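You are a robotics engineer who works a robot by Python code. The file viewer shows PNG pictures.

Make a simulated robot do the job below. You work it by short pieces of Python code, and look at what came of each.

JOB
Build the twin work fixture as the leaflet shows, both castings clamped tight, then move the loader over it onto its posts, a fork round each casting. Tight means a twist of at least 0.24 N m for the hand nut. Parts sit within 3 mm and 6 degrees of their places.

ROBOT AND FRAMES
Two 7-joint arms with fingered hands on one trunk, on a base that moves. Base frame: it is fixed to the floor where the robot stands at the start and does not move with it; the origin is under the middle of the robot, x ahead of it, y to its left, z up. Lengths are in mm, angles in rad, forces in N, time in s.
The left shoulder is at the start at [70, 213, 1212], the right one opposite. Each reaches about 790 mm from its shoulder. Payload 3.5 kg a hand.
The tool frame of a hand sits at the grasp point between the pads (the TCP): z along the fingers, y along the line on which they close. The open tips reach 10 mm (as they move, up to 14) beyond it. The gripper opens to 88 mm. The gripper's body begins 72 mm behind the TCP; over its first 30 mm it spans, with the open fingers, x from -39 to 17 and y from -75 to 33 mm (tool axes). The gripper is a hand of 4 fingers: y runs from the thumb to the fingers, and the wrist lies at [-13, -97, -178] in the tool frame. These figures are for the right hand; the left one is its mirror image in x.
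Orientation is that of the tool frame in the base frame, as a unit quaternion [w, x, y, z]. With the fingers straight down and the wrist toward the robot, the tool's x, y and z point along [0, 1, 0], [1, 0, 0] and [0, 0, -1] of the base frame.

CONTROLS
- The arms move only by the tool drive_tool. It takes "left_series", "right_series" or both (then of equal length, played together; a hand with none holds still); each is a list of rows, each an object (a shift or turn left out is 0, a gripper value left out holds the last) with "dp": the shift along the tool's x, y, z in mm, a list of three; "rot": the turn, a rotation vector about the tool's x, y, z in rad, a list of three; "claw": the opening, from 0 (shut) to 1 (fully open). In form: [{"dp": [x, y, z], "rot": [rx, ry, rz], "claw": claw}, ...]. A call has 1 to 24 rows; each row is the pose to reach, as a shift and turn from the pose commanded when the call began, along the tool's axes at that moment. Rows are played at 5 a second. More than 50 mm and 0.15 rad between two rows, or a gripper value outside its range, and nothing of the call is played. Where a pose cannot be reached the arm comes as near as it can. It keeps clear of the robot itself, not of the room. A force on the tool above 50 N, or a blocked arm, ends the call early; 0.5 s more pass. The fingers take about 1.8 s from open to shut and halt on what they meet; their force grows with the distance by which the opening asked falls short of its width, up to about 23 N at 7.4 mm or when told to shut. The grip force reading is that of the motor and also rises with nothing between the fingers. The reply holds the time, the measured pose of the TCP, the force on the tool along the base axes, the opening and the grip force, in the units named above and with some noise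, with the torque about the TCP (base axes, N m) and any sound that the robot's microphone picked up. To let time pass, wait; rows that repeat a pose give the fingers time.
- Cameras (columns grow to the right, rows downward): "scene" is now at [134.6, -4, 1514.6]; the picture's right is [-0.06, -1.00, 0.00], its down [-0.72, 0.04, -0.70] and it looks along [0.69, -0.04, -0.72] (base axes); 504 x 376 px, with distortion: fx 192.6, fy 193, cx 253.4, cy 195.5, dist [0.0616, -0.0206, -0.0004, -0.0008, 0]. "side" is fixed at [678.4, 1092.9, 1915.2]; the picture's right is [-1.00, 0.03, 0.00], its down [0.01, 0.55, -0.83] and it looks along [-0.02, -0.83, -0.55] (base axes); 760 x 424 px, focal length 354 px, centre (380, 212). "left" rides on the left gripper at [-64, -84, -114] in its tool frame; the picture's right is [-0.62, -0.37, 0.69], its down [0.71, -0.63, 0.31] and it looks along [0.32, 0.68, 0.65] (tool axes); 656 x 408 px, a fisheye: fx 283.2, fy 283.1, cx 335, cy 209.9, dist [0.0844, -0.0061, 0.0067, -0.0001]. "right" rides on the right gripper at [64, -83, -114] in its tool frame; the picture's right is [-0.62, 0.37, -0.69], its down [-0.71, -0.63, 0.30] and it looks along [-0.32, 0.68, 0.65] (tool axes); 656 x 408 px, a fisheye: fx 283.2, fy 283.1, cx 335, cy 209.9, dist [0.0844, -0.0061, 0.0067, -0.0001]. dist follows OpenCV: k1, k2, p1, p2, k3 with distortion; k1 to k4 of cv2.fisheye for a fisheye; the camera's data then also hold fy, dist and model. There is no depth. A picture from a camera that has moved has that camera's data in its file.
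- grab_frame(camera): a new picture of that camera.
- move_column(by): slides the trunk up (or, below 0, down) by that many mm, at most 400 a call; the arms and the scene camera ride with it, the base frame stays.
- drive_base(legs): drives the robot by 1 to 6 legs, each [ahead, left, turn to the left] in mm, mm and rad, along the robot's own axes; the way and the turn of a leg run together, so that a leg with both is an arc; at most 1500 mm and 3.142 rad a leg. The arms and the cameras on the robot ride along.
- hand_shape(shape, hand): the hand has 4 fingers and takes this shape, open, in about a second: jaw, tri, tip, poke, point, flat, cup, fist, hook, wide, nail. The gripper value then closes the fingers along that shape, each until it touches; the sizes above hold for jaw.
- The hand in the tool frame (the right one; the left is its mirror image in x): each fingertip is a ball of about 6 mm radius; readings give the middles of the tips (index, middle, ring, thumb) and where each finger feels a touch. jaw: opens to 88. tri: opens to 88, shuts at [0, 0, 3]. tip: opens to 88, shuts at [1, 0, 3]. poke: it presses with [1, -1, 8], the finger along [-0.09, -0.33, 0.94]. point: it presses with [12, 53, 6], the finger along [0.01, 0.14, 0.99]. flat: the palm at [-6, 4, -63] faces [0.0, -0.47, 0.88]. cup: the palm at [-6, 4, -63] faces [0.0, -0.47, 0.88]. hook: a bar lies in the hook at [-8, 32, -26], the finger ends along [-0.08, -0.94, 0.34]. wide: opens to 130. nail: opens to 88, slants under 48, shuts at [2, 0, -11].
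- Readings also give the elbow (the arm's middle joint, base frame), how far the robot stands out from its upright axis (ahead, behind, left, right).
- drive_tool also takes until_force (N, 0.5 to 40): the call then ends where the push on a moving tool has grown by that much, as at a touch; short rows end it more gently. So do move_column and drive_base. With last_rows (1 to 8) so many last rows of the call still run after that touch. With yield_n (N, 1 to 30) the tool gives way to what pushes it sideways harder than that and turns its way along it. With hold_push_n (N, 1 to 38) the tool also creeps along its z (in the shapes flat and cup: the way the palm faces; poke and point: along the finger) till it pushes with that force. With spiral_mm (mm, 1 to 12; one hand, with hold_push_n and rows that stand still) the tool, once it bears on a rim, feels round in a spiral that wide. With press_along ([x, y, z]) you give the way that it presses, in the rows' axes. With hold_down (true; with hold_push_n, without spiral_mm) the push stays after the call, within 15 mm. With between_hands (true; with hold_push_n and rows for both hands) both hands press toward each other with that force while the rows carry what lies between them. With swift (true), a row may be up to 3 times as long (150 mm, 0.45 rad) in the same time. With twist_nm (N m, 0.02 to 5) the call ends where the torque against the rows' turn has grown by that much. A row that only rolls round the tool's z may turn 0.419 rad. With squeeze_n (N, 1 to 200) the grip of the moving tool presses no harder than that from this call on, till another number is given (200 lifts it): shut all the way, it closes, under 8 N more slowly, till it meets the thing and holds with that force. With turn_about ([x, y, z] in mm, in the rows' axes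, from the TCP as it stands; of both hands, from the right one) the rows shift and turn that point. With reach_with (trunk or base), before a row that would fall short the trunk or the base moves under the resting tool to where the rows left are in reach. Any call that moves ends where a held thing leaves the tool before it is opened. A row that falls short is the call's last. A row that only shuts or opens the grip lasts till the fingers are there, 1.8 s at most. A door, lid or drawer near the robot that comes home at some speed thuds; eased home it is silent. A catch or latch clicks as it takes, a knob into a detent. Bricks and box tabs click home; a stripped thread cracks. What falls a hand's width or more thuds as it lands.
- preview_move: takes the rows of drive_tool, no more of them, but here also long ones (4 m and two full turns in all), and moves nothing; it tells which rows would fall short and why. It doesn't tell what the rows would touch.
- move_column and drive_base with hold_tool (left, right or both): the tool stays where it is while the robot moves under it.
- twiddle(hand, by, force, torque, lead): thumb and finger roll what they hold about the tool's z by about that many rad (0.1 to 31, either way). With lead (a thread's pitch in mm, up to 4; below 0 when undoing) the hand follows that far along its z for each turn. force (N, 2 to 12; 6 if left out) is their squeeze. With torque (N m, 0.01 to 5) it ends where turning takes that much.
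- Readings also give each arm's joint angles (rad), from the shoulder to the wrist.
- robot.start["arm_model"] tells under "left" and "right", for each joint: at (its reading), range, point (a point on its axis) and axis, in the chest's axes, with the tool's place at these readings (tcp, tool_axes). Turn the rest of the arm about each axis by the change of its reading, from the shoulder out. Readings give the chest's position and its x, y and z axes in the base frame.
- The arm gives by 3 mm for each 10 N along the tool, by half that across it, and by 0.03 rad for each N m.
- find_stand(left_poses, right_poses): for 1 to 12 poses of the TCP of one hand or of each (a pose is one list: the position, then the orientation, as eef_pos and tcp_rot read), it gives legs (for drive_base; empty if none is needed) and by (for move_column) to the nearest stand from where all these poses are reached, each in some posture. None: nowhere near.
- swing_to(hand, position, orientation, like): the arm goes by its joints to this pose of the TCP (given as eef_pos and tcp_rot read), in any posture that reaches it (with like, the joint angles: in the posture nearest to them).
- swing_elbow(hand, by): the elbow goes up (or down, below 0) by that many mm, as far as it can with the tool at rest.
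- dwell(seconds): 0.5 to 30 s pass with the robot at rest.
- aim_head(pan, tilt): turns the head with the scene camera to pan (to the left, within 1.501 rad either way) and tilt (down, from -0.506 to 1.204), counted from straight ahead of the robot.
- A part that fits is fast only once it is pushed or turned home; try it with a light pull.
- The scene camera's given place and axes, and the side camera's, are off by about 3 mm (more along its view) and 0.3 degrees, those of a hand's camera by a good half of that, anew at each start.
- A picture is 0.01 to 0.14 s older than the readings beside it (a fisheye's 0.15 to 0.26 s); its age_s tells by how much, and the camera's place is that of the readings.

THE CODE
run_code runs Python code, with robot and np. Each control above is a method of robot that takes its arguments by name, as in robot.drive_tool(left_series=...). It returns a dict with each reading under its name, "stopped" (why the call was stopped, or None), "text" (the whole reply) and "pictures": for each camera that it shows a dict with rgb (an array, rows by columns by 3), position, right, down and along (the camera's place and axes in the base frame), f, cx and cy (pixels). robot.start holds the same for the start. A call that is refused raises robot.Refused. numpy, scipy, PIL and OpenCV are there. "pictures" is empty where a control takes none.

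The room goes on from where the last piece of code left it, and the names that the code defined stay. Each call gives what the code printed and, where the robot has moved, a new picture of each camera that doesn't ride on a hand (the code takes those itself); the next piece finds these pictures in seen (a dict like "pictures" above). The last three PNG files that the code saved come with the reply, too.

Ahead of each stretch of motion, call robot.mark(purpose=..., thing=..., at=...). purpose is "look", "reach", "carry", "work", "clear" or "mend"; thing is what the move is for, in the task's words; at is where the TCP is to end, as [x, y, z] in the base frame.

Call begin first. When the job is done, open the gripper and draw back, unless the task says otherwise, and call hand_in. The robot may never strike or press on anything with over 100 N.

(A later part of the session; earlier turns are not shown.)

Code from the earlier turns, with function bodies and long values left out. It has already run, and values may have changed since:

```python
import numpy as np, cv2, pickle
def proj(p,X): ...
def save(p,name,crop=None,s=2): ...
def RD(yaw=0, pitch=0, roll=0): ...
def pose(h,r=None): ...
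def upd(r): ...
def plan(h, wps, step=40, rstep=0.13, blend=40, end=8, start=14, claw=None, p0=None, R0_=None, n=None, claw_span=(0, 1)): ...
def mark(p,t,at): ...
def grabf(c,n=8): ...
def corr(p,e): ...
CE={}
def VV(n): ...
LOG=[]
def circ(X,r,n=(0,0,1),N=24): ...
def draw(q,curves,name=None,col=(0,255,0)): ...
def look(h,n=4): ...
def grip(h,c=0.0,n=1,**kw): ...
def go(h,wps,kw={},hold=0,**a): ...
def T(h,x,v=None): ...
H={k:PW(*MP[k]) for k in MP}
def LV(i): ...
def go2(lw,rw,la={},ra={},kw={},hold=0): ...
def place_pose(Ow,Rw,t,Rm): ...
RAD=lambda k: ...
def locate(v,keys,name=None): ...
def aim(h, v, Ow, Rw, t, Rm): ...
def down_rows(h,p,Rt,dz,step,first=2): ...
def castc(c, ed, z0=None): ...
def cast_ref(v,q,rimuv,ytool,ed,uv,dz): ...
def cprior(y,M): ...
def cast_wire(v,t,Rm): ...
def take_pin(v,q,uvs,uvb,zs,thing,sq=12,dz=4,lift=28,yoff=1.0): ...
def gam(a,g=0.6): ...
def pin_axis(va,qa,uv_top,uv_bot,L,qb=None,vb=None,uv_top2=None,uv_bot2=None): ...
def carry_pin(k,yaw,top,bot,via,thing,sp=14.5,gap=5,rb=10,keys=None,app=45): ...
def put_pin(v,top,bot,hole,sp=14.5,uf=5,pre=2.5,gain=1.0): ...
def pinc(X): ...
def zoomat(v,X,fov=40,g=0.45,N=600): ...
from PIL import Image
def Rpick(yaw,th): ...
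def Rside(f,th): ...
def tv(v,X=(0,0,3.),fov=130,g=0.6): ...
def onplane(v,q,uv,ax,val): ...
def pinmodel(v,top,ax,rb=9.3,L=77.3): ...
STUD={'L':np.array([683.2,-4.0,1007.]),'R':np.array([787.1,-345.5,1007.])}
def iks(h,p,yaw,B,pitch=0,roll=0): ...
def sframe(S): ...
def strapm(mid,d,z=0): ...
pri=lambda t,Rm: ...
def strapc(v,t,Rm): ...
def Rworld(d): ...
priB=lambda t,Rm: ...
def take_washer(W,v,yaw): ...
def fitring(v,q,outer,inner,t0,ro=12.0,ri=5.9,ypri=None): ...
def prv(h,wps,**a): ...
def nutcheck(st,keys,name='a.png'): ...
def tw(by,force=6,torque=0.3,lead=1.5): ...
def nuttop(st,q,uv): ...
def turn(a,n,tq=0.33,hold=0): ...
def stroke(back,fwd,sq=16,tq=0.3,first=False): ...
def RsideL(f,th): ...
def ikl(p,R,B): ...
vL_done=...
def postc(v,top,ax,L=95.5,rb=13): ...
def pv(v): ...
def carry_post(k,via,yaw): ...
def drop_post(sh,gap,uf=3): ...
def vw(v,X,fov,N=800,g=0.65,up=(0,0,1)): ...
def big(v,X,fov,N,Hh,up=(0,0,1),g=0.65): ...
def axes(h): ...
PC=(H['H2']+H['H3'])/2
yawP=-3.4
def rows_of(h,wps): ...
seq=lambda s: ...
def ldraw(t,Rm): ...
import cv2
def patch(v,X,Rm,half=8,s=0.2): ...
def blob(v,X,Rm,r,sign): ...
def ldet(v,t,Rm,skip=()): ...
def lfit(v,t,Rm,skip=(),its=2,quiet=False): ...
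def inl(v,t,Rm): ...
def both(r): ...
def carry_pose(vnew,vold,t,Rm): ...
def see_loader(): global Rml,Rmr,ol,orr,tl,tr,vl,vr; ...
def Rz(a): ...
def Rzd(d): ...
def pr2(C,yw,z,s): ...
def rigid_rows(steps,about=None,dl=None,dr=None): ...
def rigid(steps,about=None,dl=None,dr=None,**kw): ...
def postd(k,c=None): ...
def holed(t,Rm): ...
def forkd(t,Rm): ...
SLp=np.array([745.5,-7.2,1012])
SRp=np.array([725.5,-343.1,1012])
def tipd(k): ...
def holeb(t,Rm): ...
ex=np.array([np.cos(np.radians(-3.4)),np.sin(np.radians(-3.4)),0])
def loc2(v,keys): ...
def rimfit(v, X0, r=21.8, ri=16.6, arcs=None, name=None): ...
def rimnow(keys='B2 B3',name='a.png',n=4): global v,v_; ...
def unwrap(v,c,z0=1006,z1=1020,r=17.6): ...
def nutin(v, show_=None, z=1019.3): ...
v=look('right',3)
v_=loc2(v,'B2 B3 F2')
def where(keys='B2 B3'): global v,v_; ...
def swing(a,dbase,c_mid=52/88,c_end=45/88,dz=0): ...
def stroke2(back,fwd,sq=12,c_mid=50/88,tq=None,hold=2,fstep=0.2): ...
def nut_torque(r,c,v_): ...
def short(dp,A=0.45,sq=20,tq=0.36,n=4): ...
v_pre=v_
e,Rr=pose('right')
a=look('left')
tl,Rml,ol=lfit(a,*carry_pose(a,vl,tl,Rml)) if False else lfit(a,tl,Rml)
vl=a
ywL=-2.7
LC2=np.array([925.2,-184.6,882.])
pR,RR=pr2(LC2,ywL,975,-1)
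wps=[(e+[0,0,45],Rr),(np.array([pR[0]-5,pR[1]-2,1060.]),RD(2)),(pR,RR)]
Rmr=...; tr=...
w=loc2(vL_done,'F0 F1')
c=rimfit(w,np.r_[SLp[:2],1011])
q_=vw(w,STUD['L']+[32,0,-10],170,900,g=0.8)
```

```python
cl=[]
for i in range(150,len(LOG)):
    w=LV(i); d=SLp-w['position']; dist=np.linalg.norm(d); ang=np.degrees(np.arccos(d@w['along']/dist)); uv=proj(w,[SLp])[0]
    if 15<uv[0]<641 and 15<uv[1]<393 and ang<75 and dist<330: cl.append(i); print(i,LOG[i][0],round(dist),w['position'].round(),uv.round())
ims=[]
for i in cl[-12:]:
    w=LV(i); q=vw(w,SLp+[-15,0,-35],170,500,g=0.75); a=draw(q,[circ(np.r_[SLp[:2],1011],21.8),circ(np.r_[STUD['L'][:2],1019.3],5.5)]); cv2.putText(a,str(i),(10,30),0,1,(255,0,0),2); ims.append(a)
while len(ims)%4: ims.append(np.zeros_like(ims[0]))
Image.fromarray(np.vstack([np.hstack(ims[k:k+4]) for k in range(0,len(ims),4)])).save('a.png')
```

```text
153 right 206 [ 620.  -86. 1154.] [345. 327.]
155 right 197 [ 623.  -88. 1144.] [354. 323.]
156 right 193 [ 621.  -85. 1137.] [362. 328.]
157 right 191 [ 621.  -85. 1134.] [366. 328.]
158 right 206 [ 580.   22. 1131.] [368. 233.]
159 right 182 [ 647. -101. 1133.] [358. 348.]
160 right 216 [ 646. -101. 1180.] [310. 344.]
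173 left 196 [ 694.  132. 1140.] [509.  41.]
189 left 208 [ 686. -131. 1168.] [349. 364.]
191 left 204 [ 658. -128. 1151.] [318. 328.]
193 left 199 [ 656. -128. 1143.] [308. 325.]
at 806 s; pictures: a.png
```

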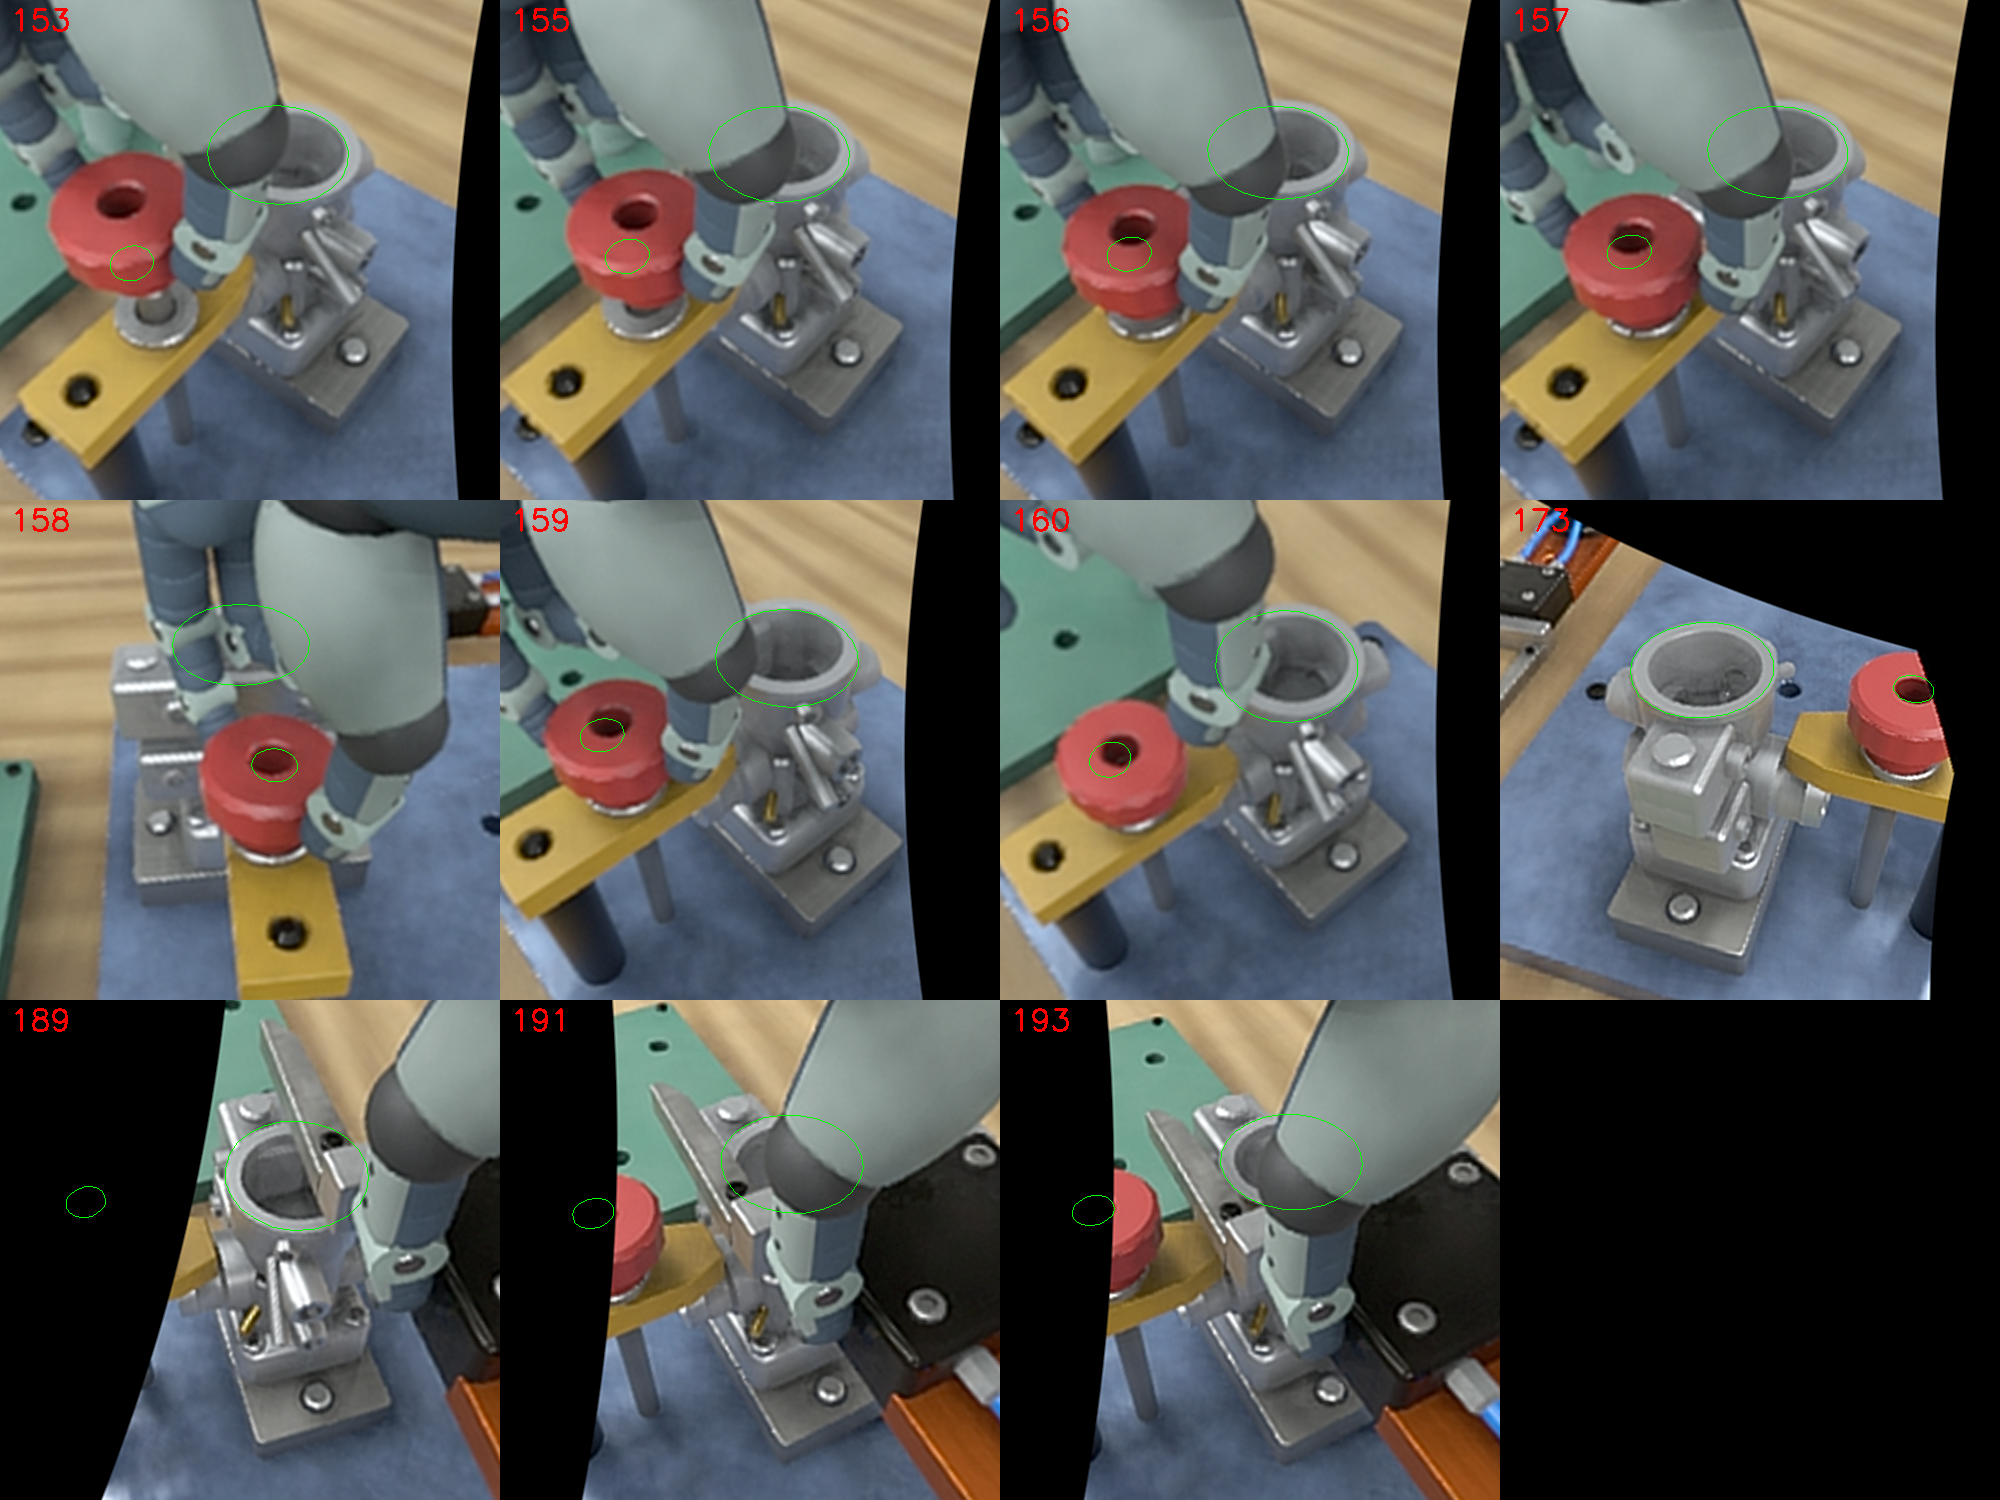

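```python
e,Rr=pose('right'); tgt=tr+Rmr@np.array([0.0,-104.0,14.6]); tgt[:2]=(tr+Rzd(-2.8)@np.array([0.2,-104.0,0]))[:2]; print(tgt)
mark('reach','loader',tgt.tolist())
r=go('right',[(tgt+[0,0,20],Rr)],claw=0.8,step=25,end=10)
r=go('right',[(tgt,Rr)],step=5,start=5,end=4,kw=dict(until_force=5),hold=1)
a=look('right'); tr,Rmr,orr=lfit(a,tr,Rmr,skip=(6,7,8,9)); vr=a; inl(vr,tr,Rmr)
Image.fromarray(np.hstack([draw(tv(vl),ldraw(tl,Rml)),draw(tv(vr),ldraw(tr,Rmr))])).save('b.png')
pin=Rmr.T@(vr['eef']-tr)
if abs(pin[0])<2.5 and abs(pin[1]+104)<4 and 12<pin[2]<17:
    r=upd(robot.drive_tool(left_series=[{'dp':[0,0,0.8],'claw':0.0}]*2,right_series=[{'claw':0.0}]*2,squeeze_n=200)); both(r)
    see_loader()
```

```text
[ 919.83 -289.55  895.92]
right t 807.5 pos [ 920.6 -289.2  916.1] yaw -2.8 z [0.003, -0.003, -1.0] F [-0.1, -0.3, -0.1] M [0.0, 0.03, -0.01] w 70.7 gf 0.0 stop None
  > right joints allow a turn about the tool's z of: [0.175, -0.698]
right t 808.9 pos [ 921.3 -288.3  896.3] yaw -2.8 z [0.003, -0.003, -1.0] F [0.9, -0.3, 0.4] M [-0.02, 0.02, 0.0] w 70.7 gf 0.1 stop None
  > right joints allow a turn about the tool's z of: [0.175, -0.698]
n 7 rms px 0.49 t [ 926.6  -184.9   880.59] rot deg [-0.07  0.18 -2.8 ]
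TCP in loader [  -0.3  -103.55   15.58] [-0.06 -0.29  0.08]
   left F [-0.3, -0.1, 1.3] M [0.01, 0.02, -0.02] w 44.7 gf 22.8 touch [[-6.9, 28.1, 2.1], [8.3, 28.3, 2.8], None, [0.4, -28.1, 2.4]] pos [932.2, -80.0, 895.5]
   right F [1.8, 0.6, -0.2] M [0.0, 0.06, 0.02] w 46.1 gf 23.2 touch [[8.2, 28.8, 3.0], [-8.0, 29.6, 3.3], None, [0.1, -27.5, 3.1]] pos [921.7, -288.1, 896.4]
  t 810.8 stopped None
n 5 rms px 0.18 t [ 925.95 -185.31  880.9 ] rot deg [-0.2   0.33 -2.84]
n 6 rms px 0.26 t [ 926.6  -184.97  882.01] rot deg [-0.02  0.37 -2.83]
TCP in loader [  0.93 105.43  14.99] [ 0.14 -0.15 -0.55]
TCP in loader [   0.1  -103.25   14.35] [-0.14 -0.48  0.15]
at 811 s; pictures: scene, side, b.png
```

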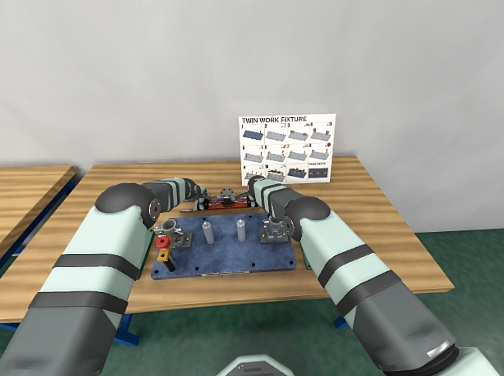

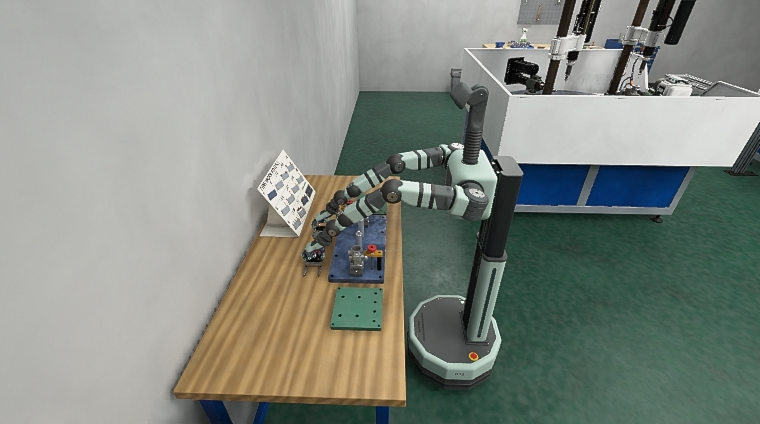

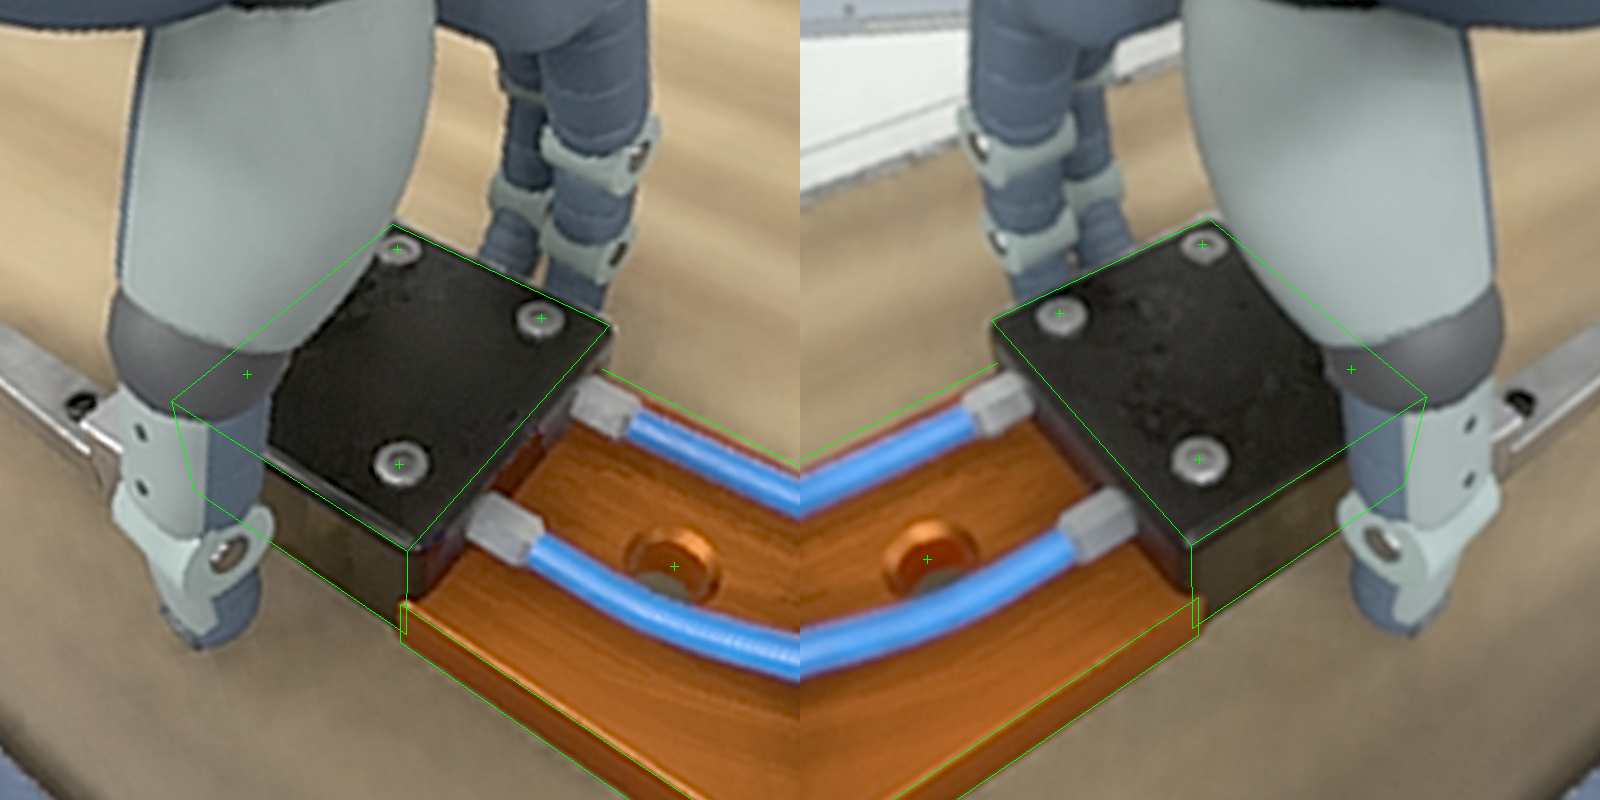

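```python
c0=np.array([926.2,-185.1,878.8]); cT=np.array([735.6,-175.0,1021.0]); up=np.array([0,0,19.5])
ps1=plan('left',[(np.r_[c0[:2],1040.5],RD(0)),(cT+up+ex*60,RD(0))],p0=c0,R0_=RD(0),step=22,blend=55,start=5,end=20)
ps2=plan('left',[(cT+up,RD(0)),(cT,RD(0))],p0=cT+up+ex*60,R0_=RD(0),step=18,blend=10,start=18,end=5)
P=[p for p,R,_ in ps1+ps2]; n=len(P)
steps=[(p-c0,-0.57*min(1,max(0,(i-5)/8))) for i,p in enumerate(P)]; steps+=[steps[-1]]*2
print(len(steps),[np.round(p).tolist() for p in P])
t=robot.preview_move(**rigid_rows(steps))['text']; print(t[:60])
if len(steps)<=24 and 'every row is in reach' in t:
    mark('carry','loader',pr2(PC,yawP,1013,1)[0].tolist())
    r=rigid(steps)
    see_loader()
    ql=big(vl,[725,-115,990],320,1800,800,up=(1,0,0)); qr=big(vr,[720,-235,990],320,1800,800,up=(1,0,0))
    bar=[circ(np.r_[SLp[:2],1011],21.8),circ(np.r_[SRp[:2],1011],21.8)]
    Image.fromarray(np.vstack([draw(ql,ldraw(tl,Rml)+holed(tl,Rml)+postd('H2')+postd('H3')+bar),draw(qr,ldraw(tr,Rmr)+holed(tr,Rmr)+postd('H2')+postd('H3')+bar)])).save('b.png')
    print('hole L off',(tl+Rml@[0,54.6,0]-H['H2']).round(1),'hole R off',(tr+Rmr@[0,-54.6,0]-H['H3']).round(1))
```

```text
23 [[926.0, -185.0, 888.0], [926.0, -185.0, 907.0], [926.0, -185.0, 928.0], [926.0, -185.0, 949.0], [926.0, -185.0, 970.0], [926.0, -185.0, 991.0], [923.0, -185.0, 1009.0], [916.0, -185.0, 1023.0], [905.0, -184.0, 1033.0], [890.0, -183.0, 1039.0], [871.0, -182.0, 1040.0], [850.0, -181.0, 1040.0], [829.0, -180.0, 1040.0], [809.0, -179.0, 1040.0], [795.0, -179.0, 1040.0], [782.0, -178.0, 1040.0], [766.0, -177.0, 1040.0], [750.0, -176.0, 1040.0], [737.0, -175.0, 1037.0], [736.0, -175.0, 1027.0], [736.0, -175.0, 1021.0]]
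every row is in reach
left fingertips at the last pose, as n
   left F [-0.9, -2.3, -8.2] M [0.01, 0.0, -0.03] w 44.3 gf 22.6 touch [[-6.9, 28.4, 2.7], [7.5, 28.1, 3.2], None, [-1.5, -28.0, 1.8]] pos [740.1, -69.6, 1038.1]
   right F [0.9, 2.3, -7.5] M [0.01, 0.01, 0.0] w 44.4 gf 23.2 touch [[8.3, 29.1, 2.9], [-6.3, 29.0, 3.0], None, [1.0, -27.1, 2.8]] pos [727.4, -279.0, 1038.0]
  t 815.6 stopped None
n 6 rms px 0.69 t [ 733.29 -174.94 1022.11] rot deg [ 0.18 -0.07 -3.13]
n 7 rms px 0.28 t [ 733.27 -174.98 1022.66] rot deg [-0.16  0.01 -3.46]
TCP in loader [  1.07 105.61  15.65] [-0.5   0.3  -1.25]
TCP in loader [   0.42 -104.23   15.04] [-0.05 -0.02  0.25]
hole L off [ -2.5   0.2 120.2] hole R off [ -2.3   0.3 120.7]
at 816 s; pictures: scene, side, b.png
```

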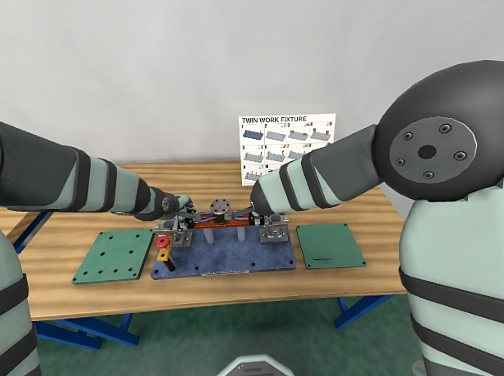

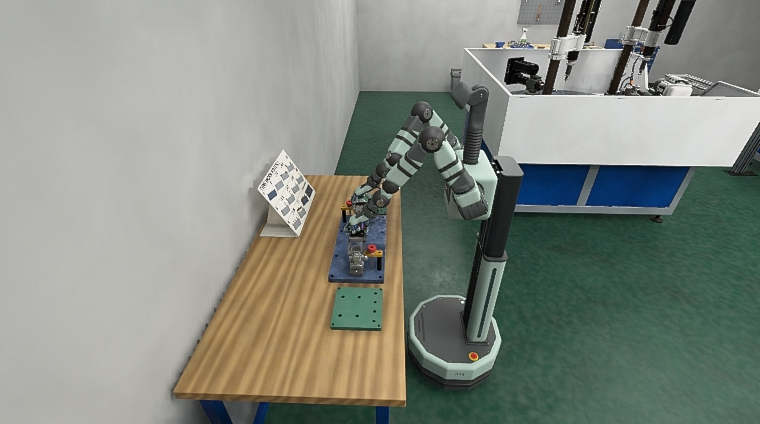

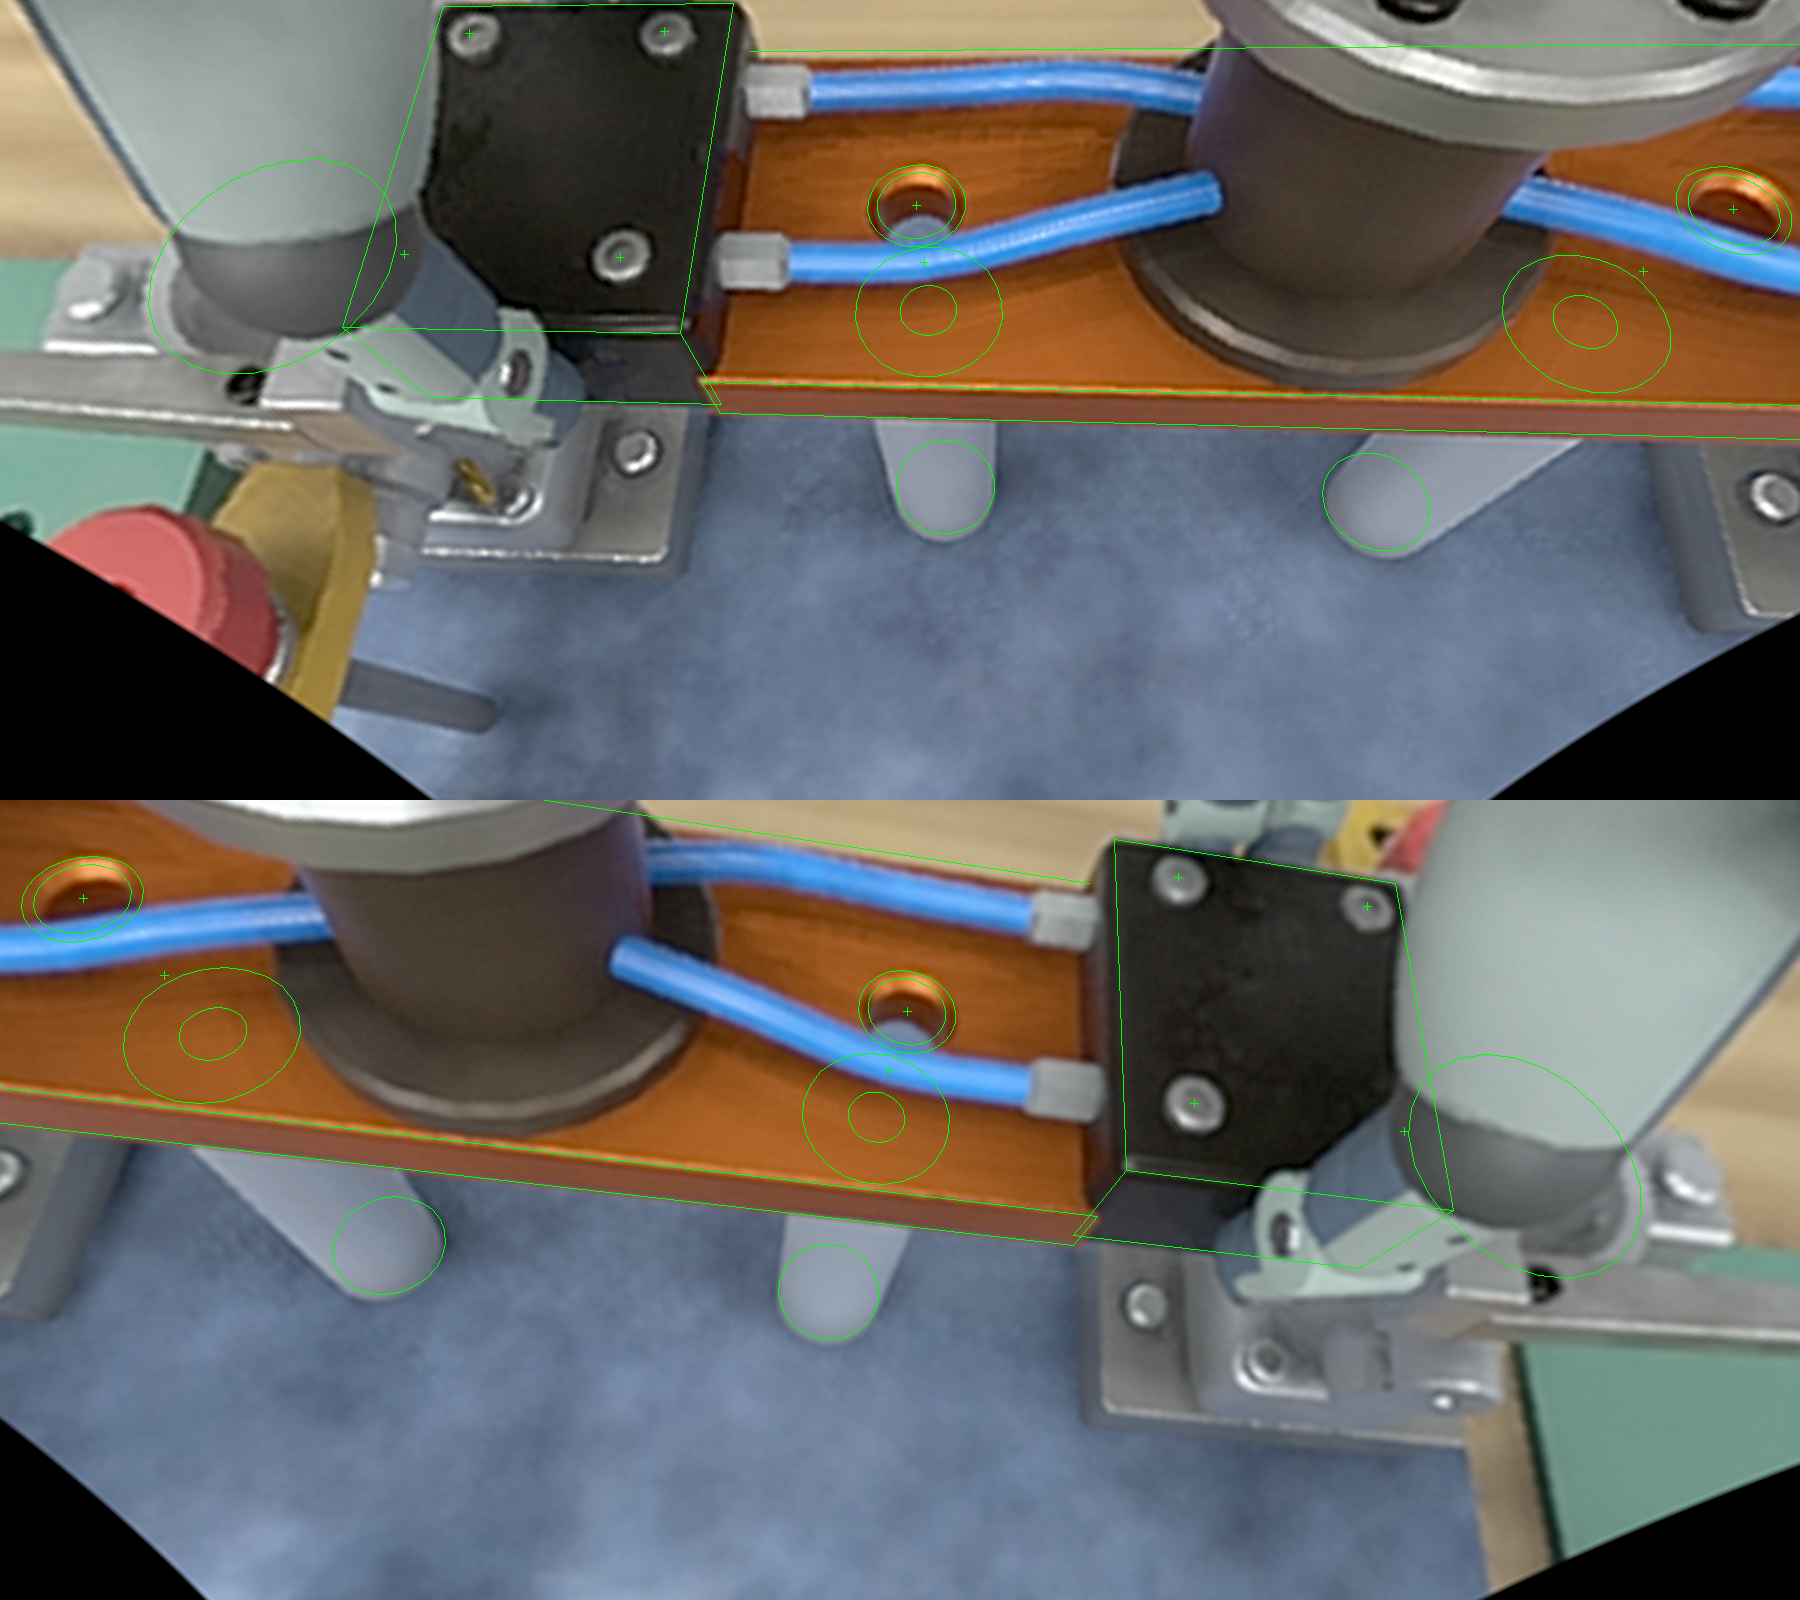

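```python
zs=[-2,-4.5,-7,-9.5,-12,-14.5,-17,-19.5,-22,-24,-26,-28,-30]
st=[((1.2*min(1,(i+1)/2),-0.2,z),0) for i,z in enumerate(zs)]
r=rigid(st,until_force=5.5)
see_loader()
ql=big(vl,[725,-115,990],320,1800,800,up=(1,0,0)); qr=big(vr,[720,-235,990],320,1800,800,up=(1,0,0))
Image.fromarray(np.vstack([ql['rgb'],qr['rgb']])).save('b.png')
```

```text
left F [0.7, 0.2, -3.9] M [-0.01, 0.03, 0.07] w 43.6 gf 23.0 touch [[-7.4, 27.9, 4.4], [6.8, 28.4, 2.8], None, [-0.6, -29.1, 2.2]] pos [743.0, -69.2, 1016.4]
   right F [0.1, 0.8, -4.1] M [0.02, 0.02, -0.07] w 44.4 gf 23.2 touch [[8.3, 29.2, 3.1], [-6.9, 29.2, 2.5], None, [-0.3, -27.3, 2.6]] pos [729.7, -280.2, 1016.9]
  t 818.4 stopped stopped in row 12 (left hand): the force on the tool changed by as much as was asked; the commanded pose now lies on the row's line, as far along as the tool got
n 6 rms px 0.57 t [ 735.84 -174.87 1000.29] rot deg [ 0.25  0.24 -3.17]
n 7 rms px 0.47 t [ 735.97 -176.34 1001.55] rot deg [-0.37  0.23 -3.98]
TCP in loader [  1.24 105.97  15.66] [-0.57  0.09 -0.98]
TCP in loader [   0.91 -104.15   14.66] [ 0.18 -0.15  0.75]
at 818 s; pictures: scene, side, b.png
```

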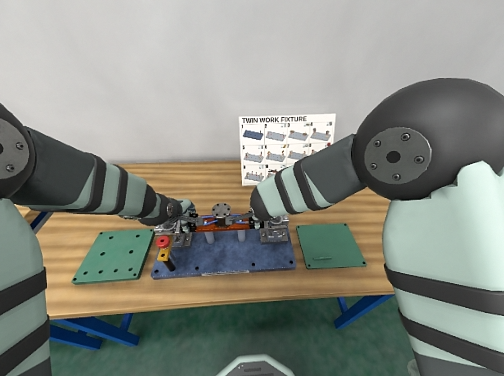

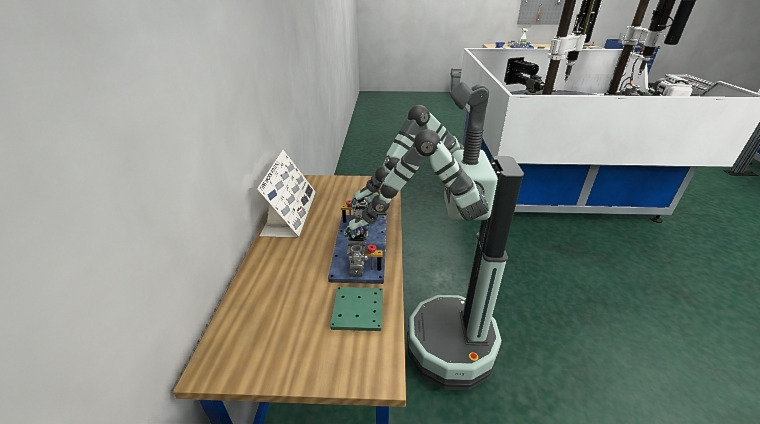

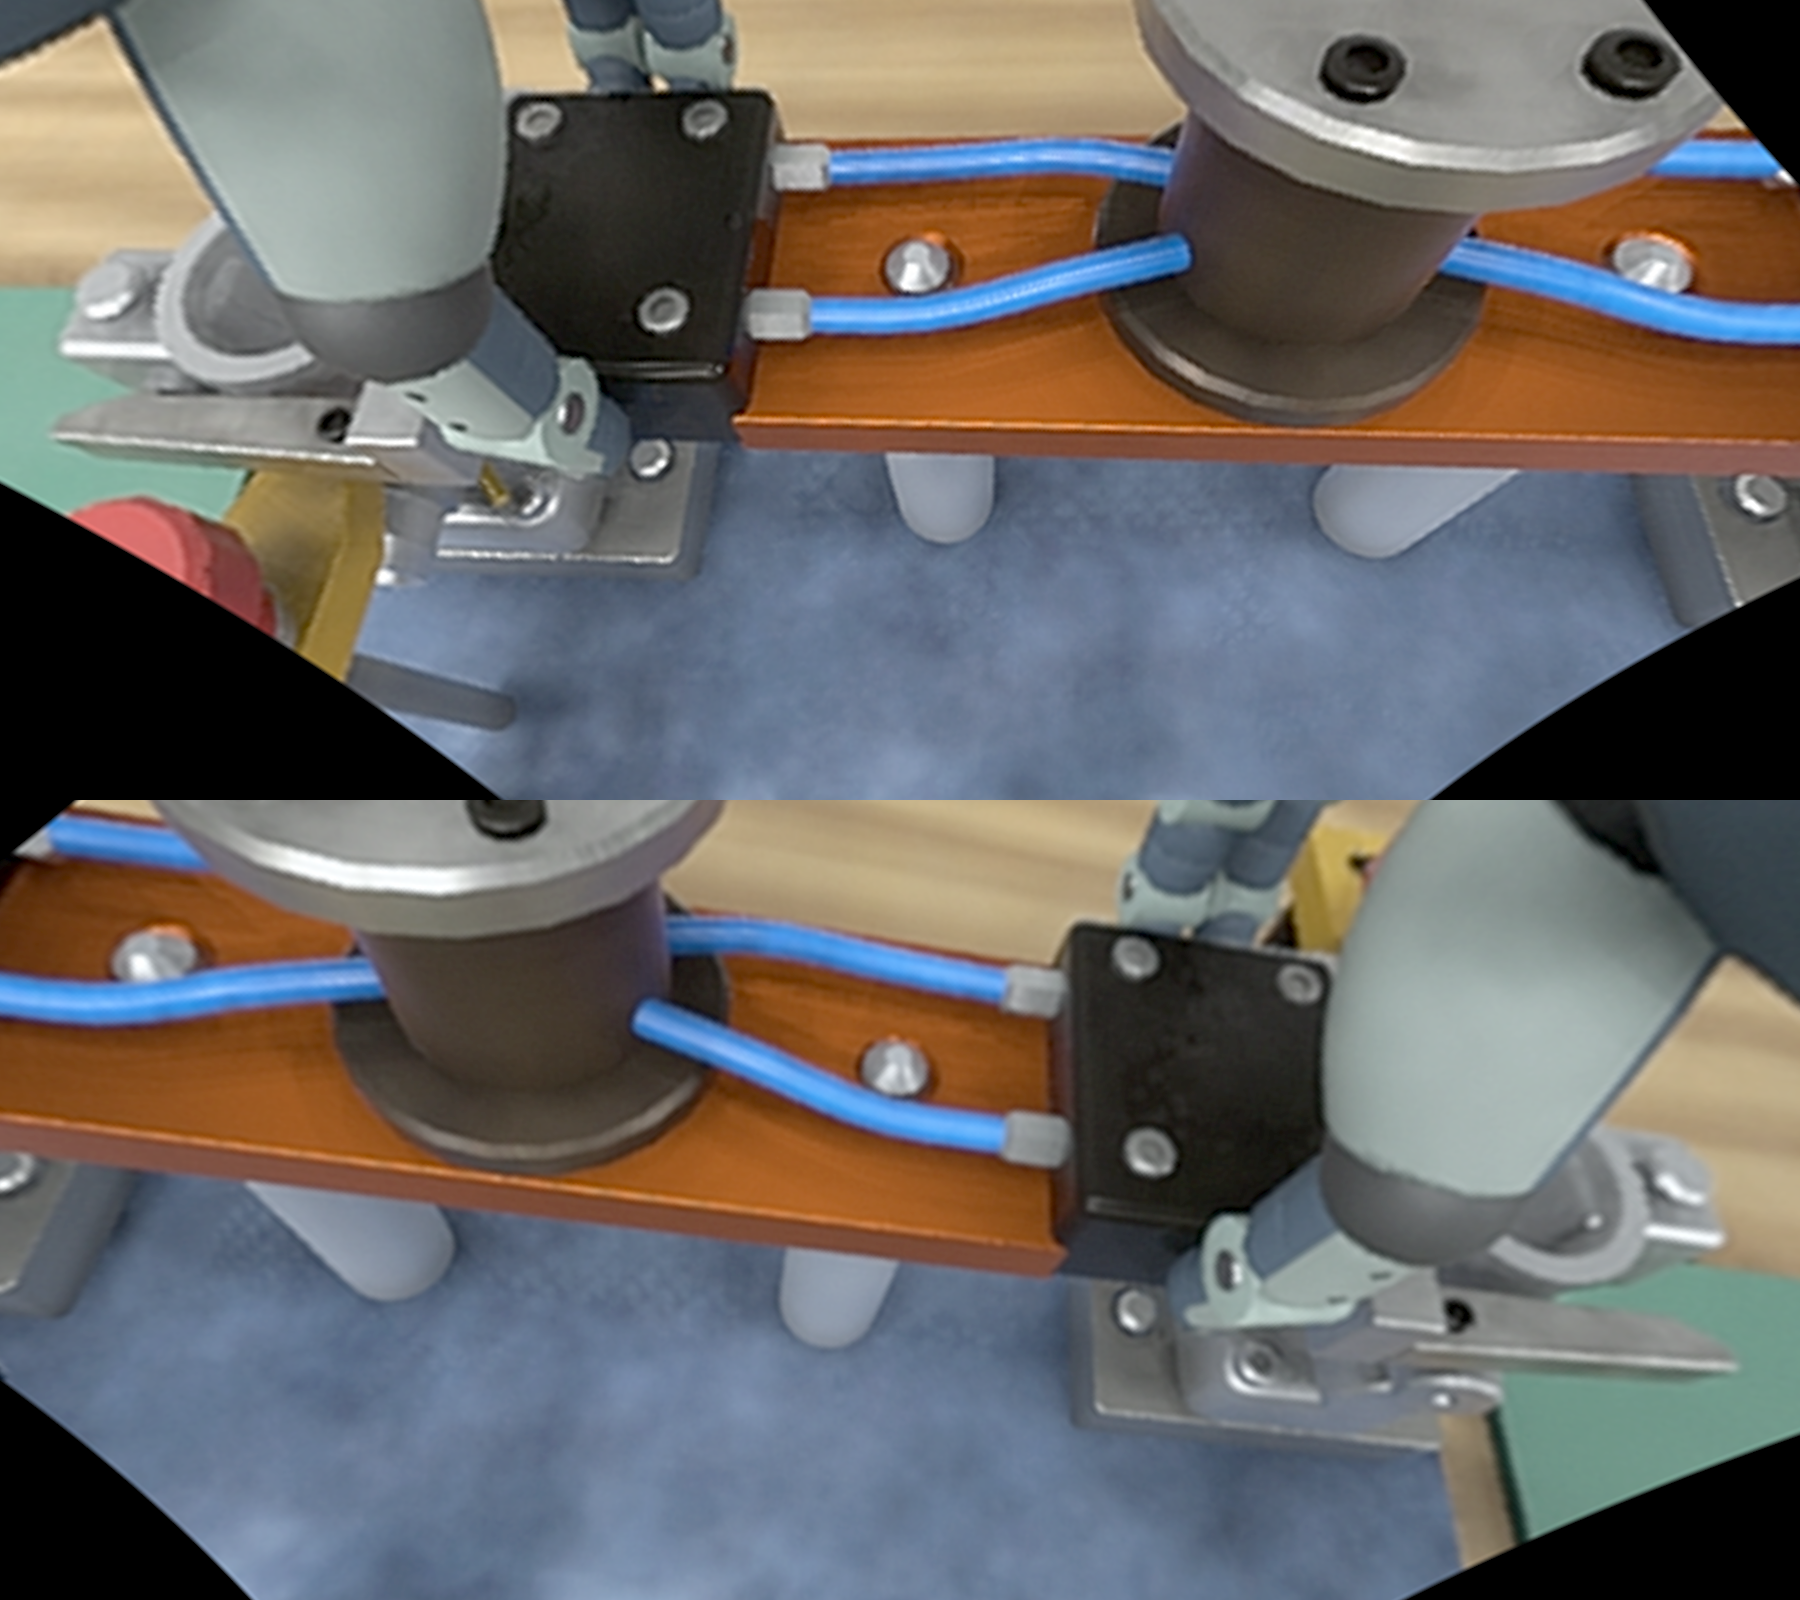

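```python
z0=(tl[2],tr[2]); vl0,vr0=vl,vr
r=rigid([((0,0,-z),0) for z in (1.2,2.4,3.4,3.4,3.4)])
see_loader(); print(z0,(tl[2],tr[2]))
def relh(v,t,Rm,keys):
    w=loc2(v,keys); t2,R2,_=lfit(w,t+w['eef']-v['eef'],Rm); return w,t2,R2
def tipz(v,k,name):
    q=vw(v,np.r_[H[k][:2],1012],36,700,up=(1,0,0)); return q
ims=[tipz(vl0,'H2',0)['rgb'],tipz(vr0,'H3',0)['rgb'],tipz(vl,'H2',0)['rgb'],tipz(vr,'H3',0)['rgb']]
Image.fromarray(np.vstack([np.hstack(ims[:2]),np.hstack(ims[2:])])).save('b.png')
```

```text
left F [-0.1, -0.4, 1.5] M [0.04, 0.03, 0.05] w 44.1 gf 23.3 touch [[-8.3, 28.3, 3.2], [7.0, 27.9, 3.8], None, [0.2, -28.4, 3.1]] pos [742.8, -69.4, 1015.9]
   right F [-0.3, 1.2, 1.1] M [0.02, 0.04, -0.07] w 44.4 gf 23.8 touch [[8.3, 28.8, 2.6], [-6.7, 28.8, 3.2], None, [0.0, -27.2, 2.7]] pos [730.0, -279.2, 1016.3]
  t 819.5 stopped None
n 6 rms px 0.75 t [ 735.69 -174.54  999.89] rot deg [ 0.35 -0.02 -3.25]
n 7 rms px 0.59 t [ 736.69 -175.77 1001.03] rot deg [-0.47  0.06 -4.16]
TCP in loader [  1.14 105.47  15.36] [-0.57  0.22 -0.83]
TCP in loader [   0.82 -103.76   14.42] [ 0.23 -0.05  0.87]
(np.float64(1000.287196812106), np.float64(1001.5533679409746)) (np.float64(999.8907932814733), np.float64(1001.0262351188536))
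at 820 s; pictures: scene, side, b.png
```

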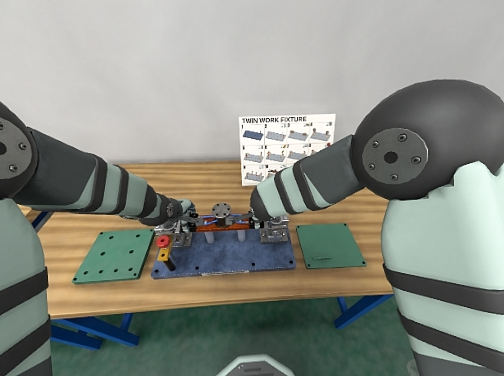

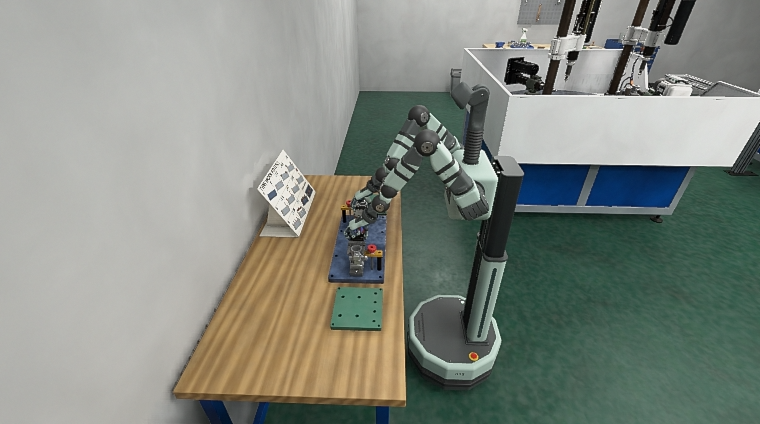

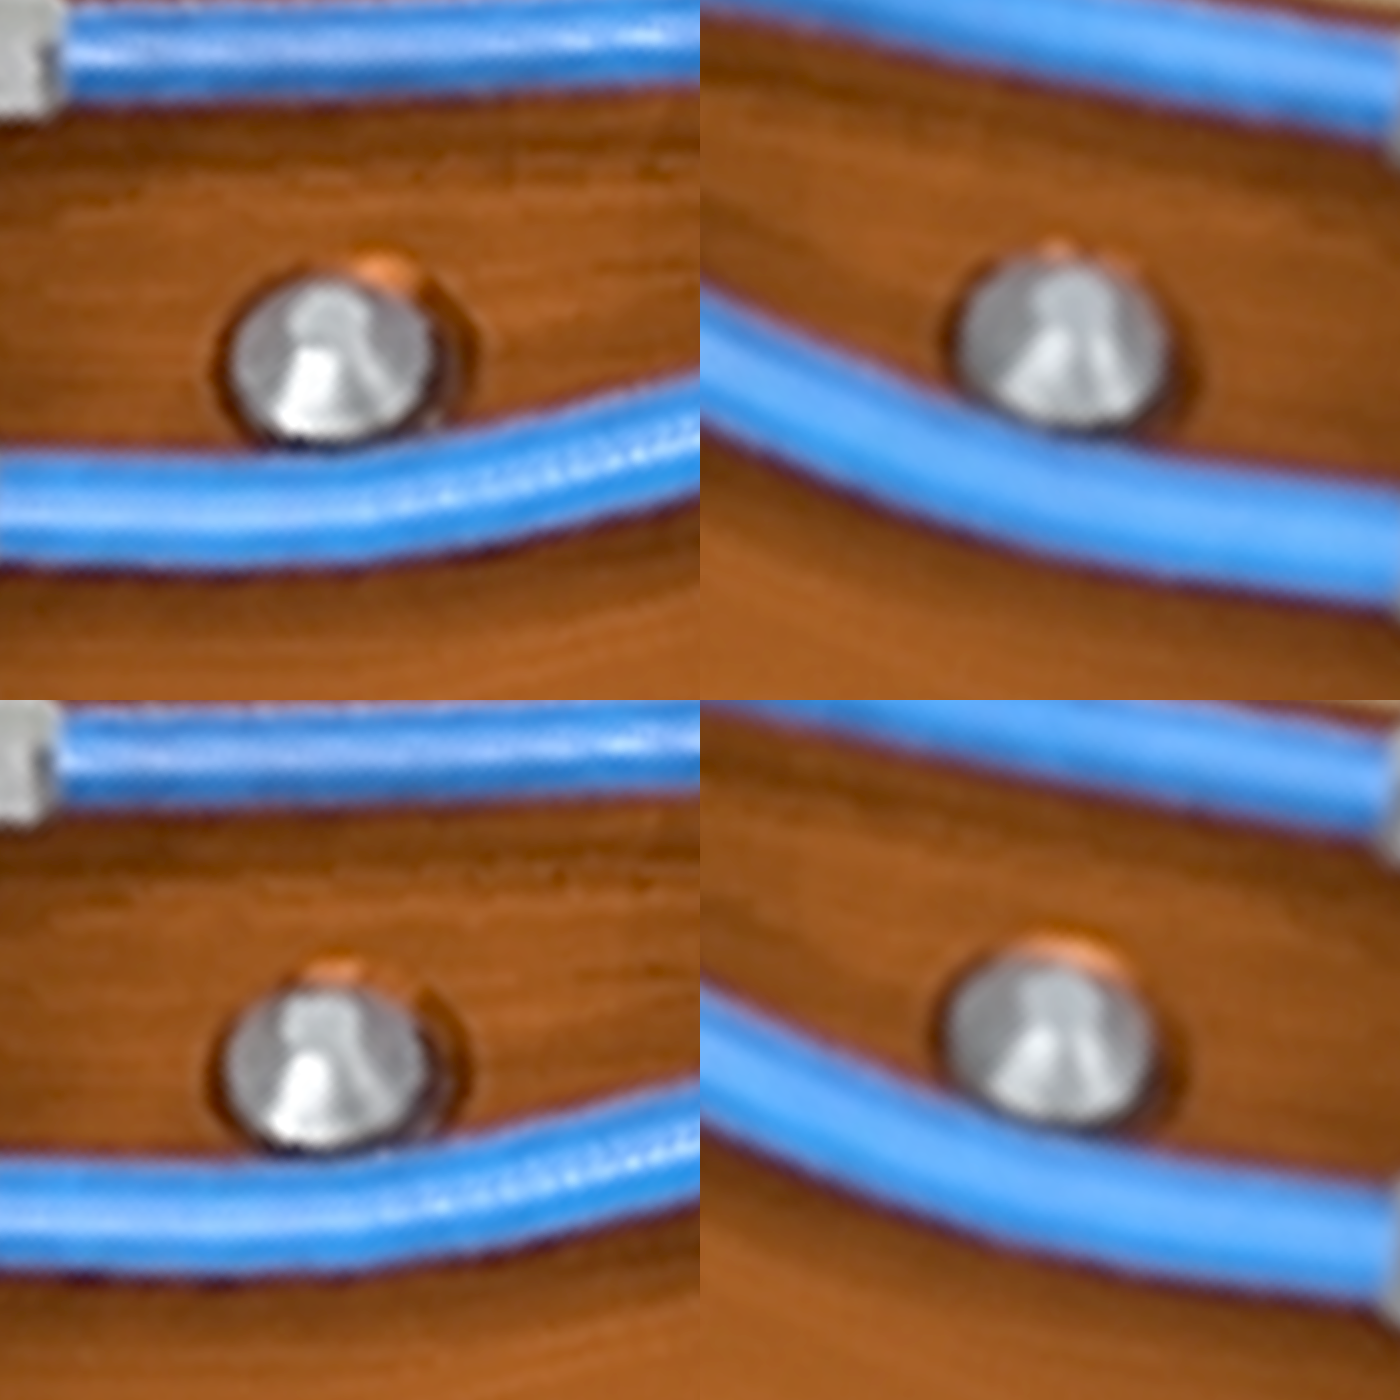

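```python
pl,Rl=pose('left'); pr,Rr=pose('right')
fl=np.array([680,10,1135.]); fr=np.array([660,-360,1135.])
L=[(pl+[0,0,75],Rl),(fl,RD(-15))]; Rw_=[(pr+[0,0,75],Rr),(fr,RD(10))]
t=robot.preview_move(left_series=rows_of('left',L),right_series=rows_of('right',Rw_))['text']; print(t[:300])
if 'every row is in reach' in t:
    mark('clear','loader',fl.tolist())
    r=upd(robot.drive_tool(left_series=[{'claw':0.82}],right_series=[{'claw':0.82}])); both(r)
    pl,Rl=pose('left'); pr,Rr=pose('right')
    L[0]=(pl+[0,0,75],Rl); Rw_[0]=(pr+[0,0,75],Rr)
    o=dict(step=25,blend=30,start=6,end=8,claw=1.0,claw_span=(0.5,1))
    r=go2(L,Rw_,la=o,ra=o,hold=2)
    vl=look('left',8); vr=look('right',8)
    Image.fromarray(np.hstack([gam(vl['rgb'],0.7),gam(vr['rgb'],0.7)])).resize((1968,612),Image.LANCZOS).save('a.png')
    sc=corr(grabf('scene',8),CE['scene']); sd=corr(grabf('side',8),CE['side'])
    Image.fromarray(np.hstack([vw(sc,[735,-175,980],600,900)['rgb'],vw(sd,[735,-150,980],450,900)['rgb']])).save('b.png')
```

```text
every row is in reach
left fingertips at the last pose, as now bent (base frame): [[708.0, -6.0, 1129.0], [712.0, 8.0, 1129.0], [682.0, 31.0, 1187.0], [651.0, 18.0, 1129.0]]
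right fingertips at the last pose, as now bent (base frame): [[689.0, -346.0, 1128.0], [692.0, -361.0, 1128.0], [659.0, -382.0
   left F [0.1, 0.1, 0.6] M [0.01, 0.02, 0.03] w 72.4 gf 0.2 touch None pos [744.0, -71.4, 1018.0]
   right F [0.0, 0.5, 0.3] M [-0.01, -0.03, -0.04] w 73.6 gf 0.0 touch None pos [728.2, -279.0, 1017.2]
  t 823.1 stopped None
left t 825.9 pos [ 678.    11.2 1129.7] yaw -14.7 z [0.002, 0.001, -1.0] F [-0.7, -0.1, -0.7] M [0.0, -0.03, 0.0] w 82.1 gf 0.1 stop None
right t 825.9 pos [ 660.7 -361.7 1129.4] yaw 10.0 z [0.003, 0.003, -1.0] F [-0.4, -0.2, -0.4] M [0.0, 0.0, 0.05] w 87.0 gf 0.1 stop None
  > left joints allow a turn about the tool's z of: [2.094, -0.349]
  > right joints allow a turn about the tool's z of: [1.396, -3.84]
at 826 s; pictures: scene, side, a.png, b.png
```

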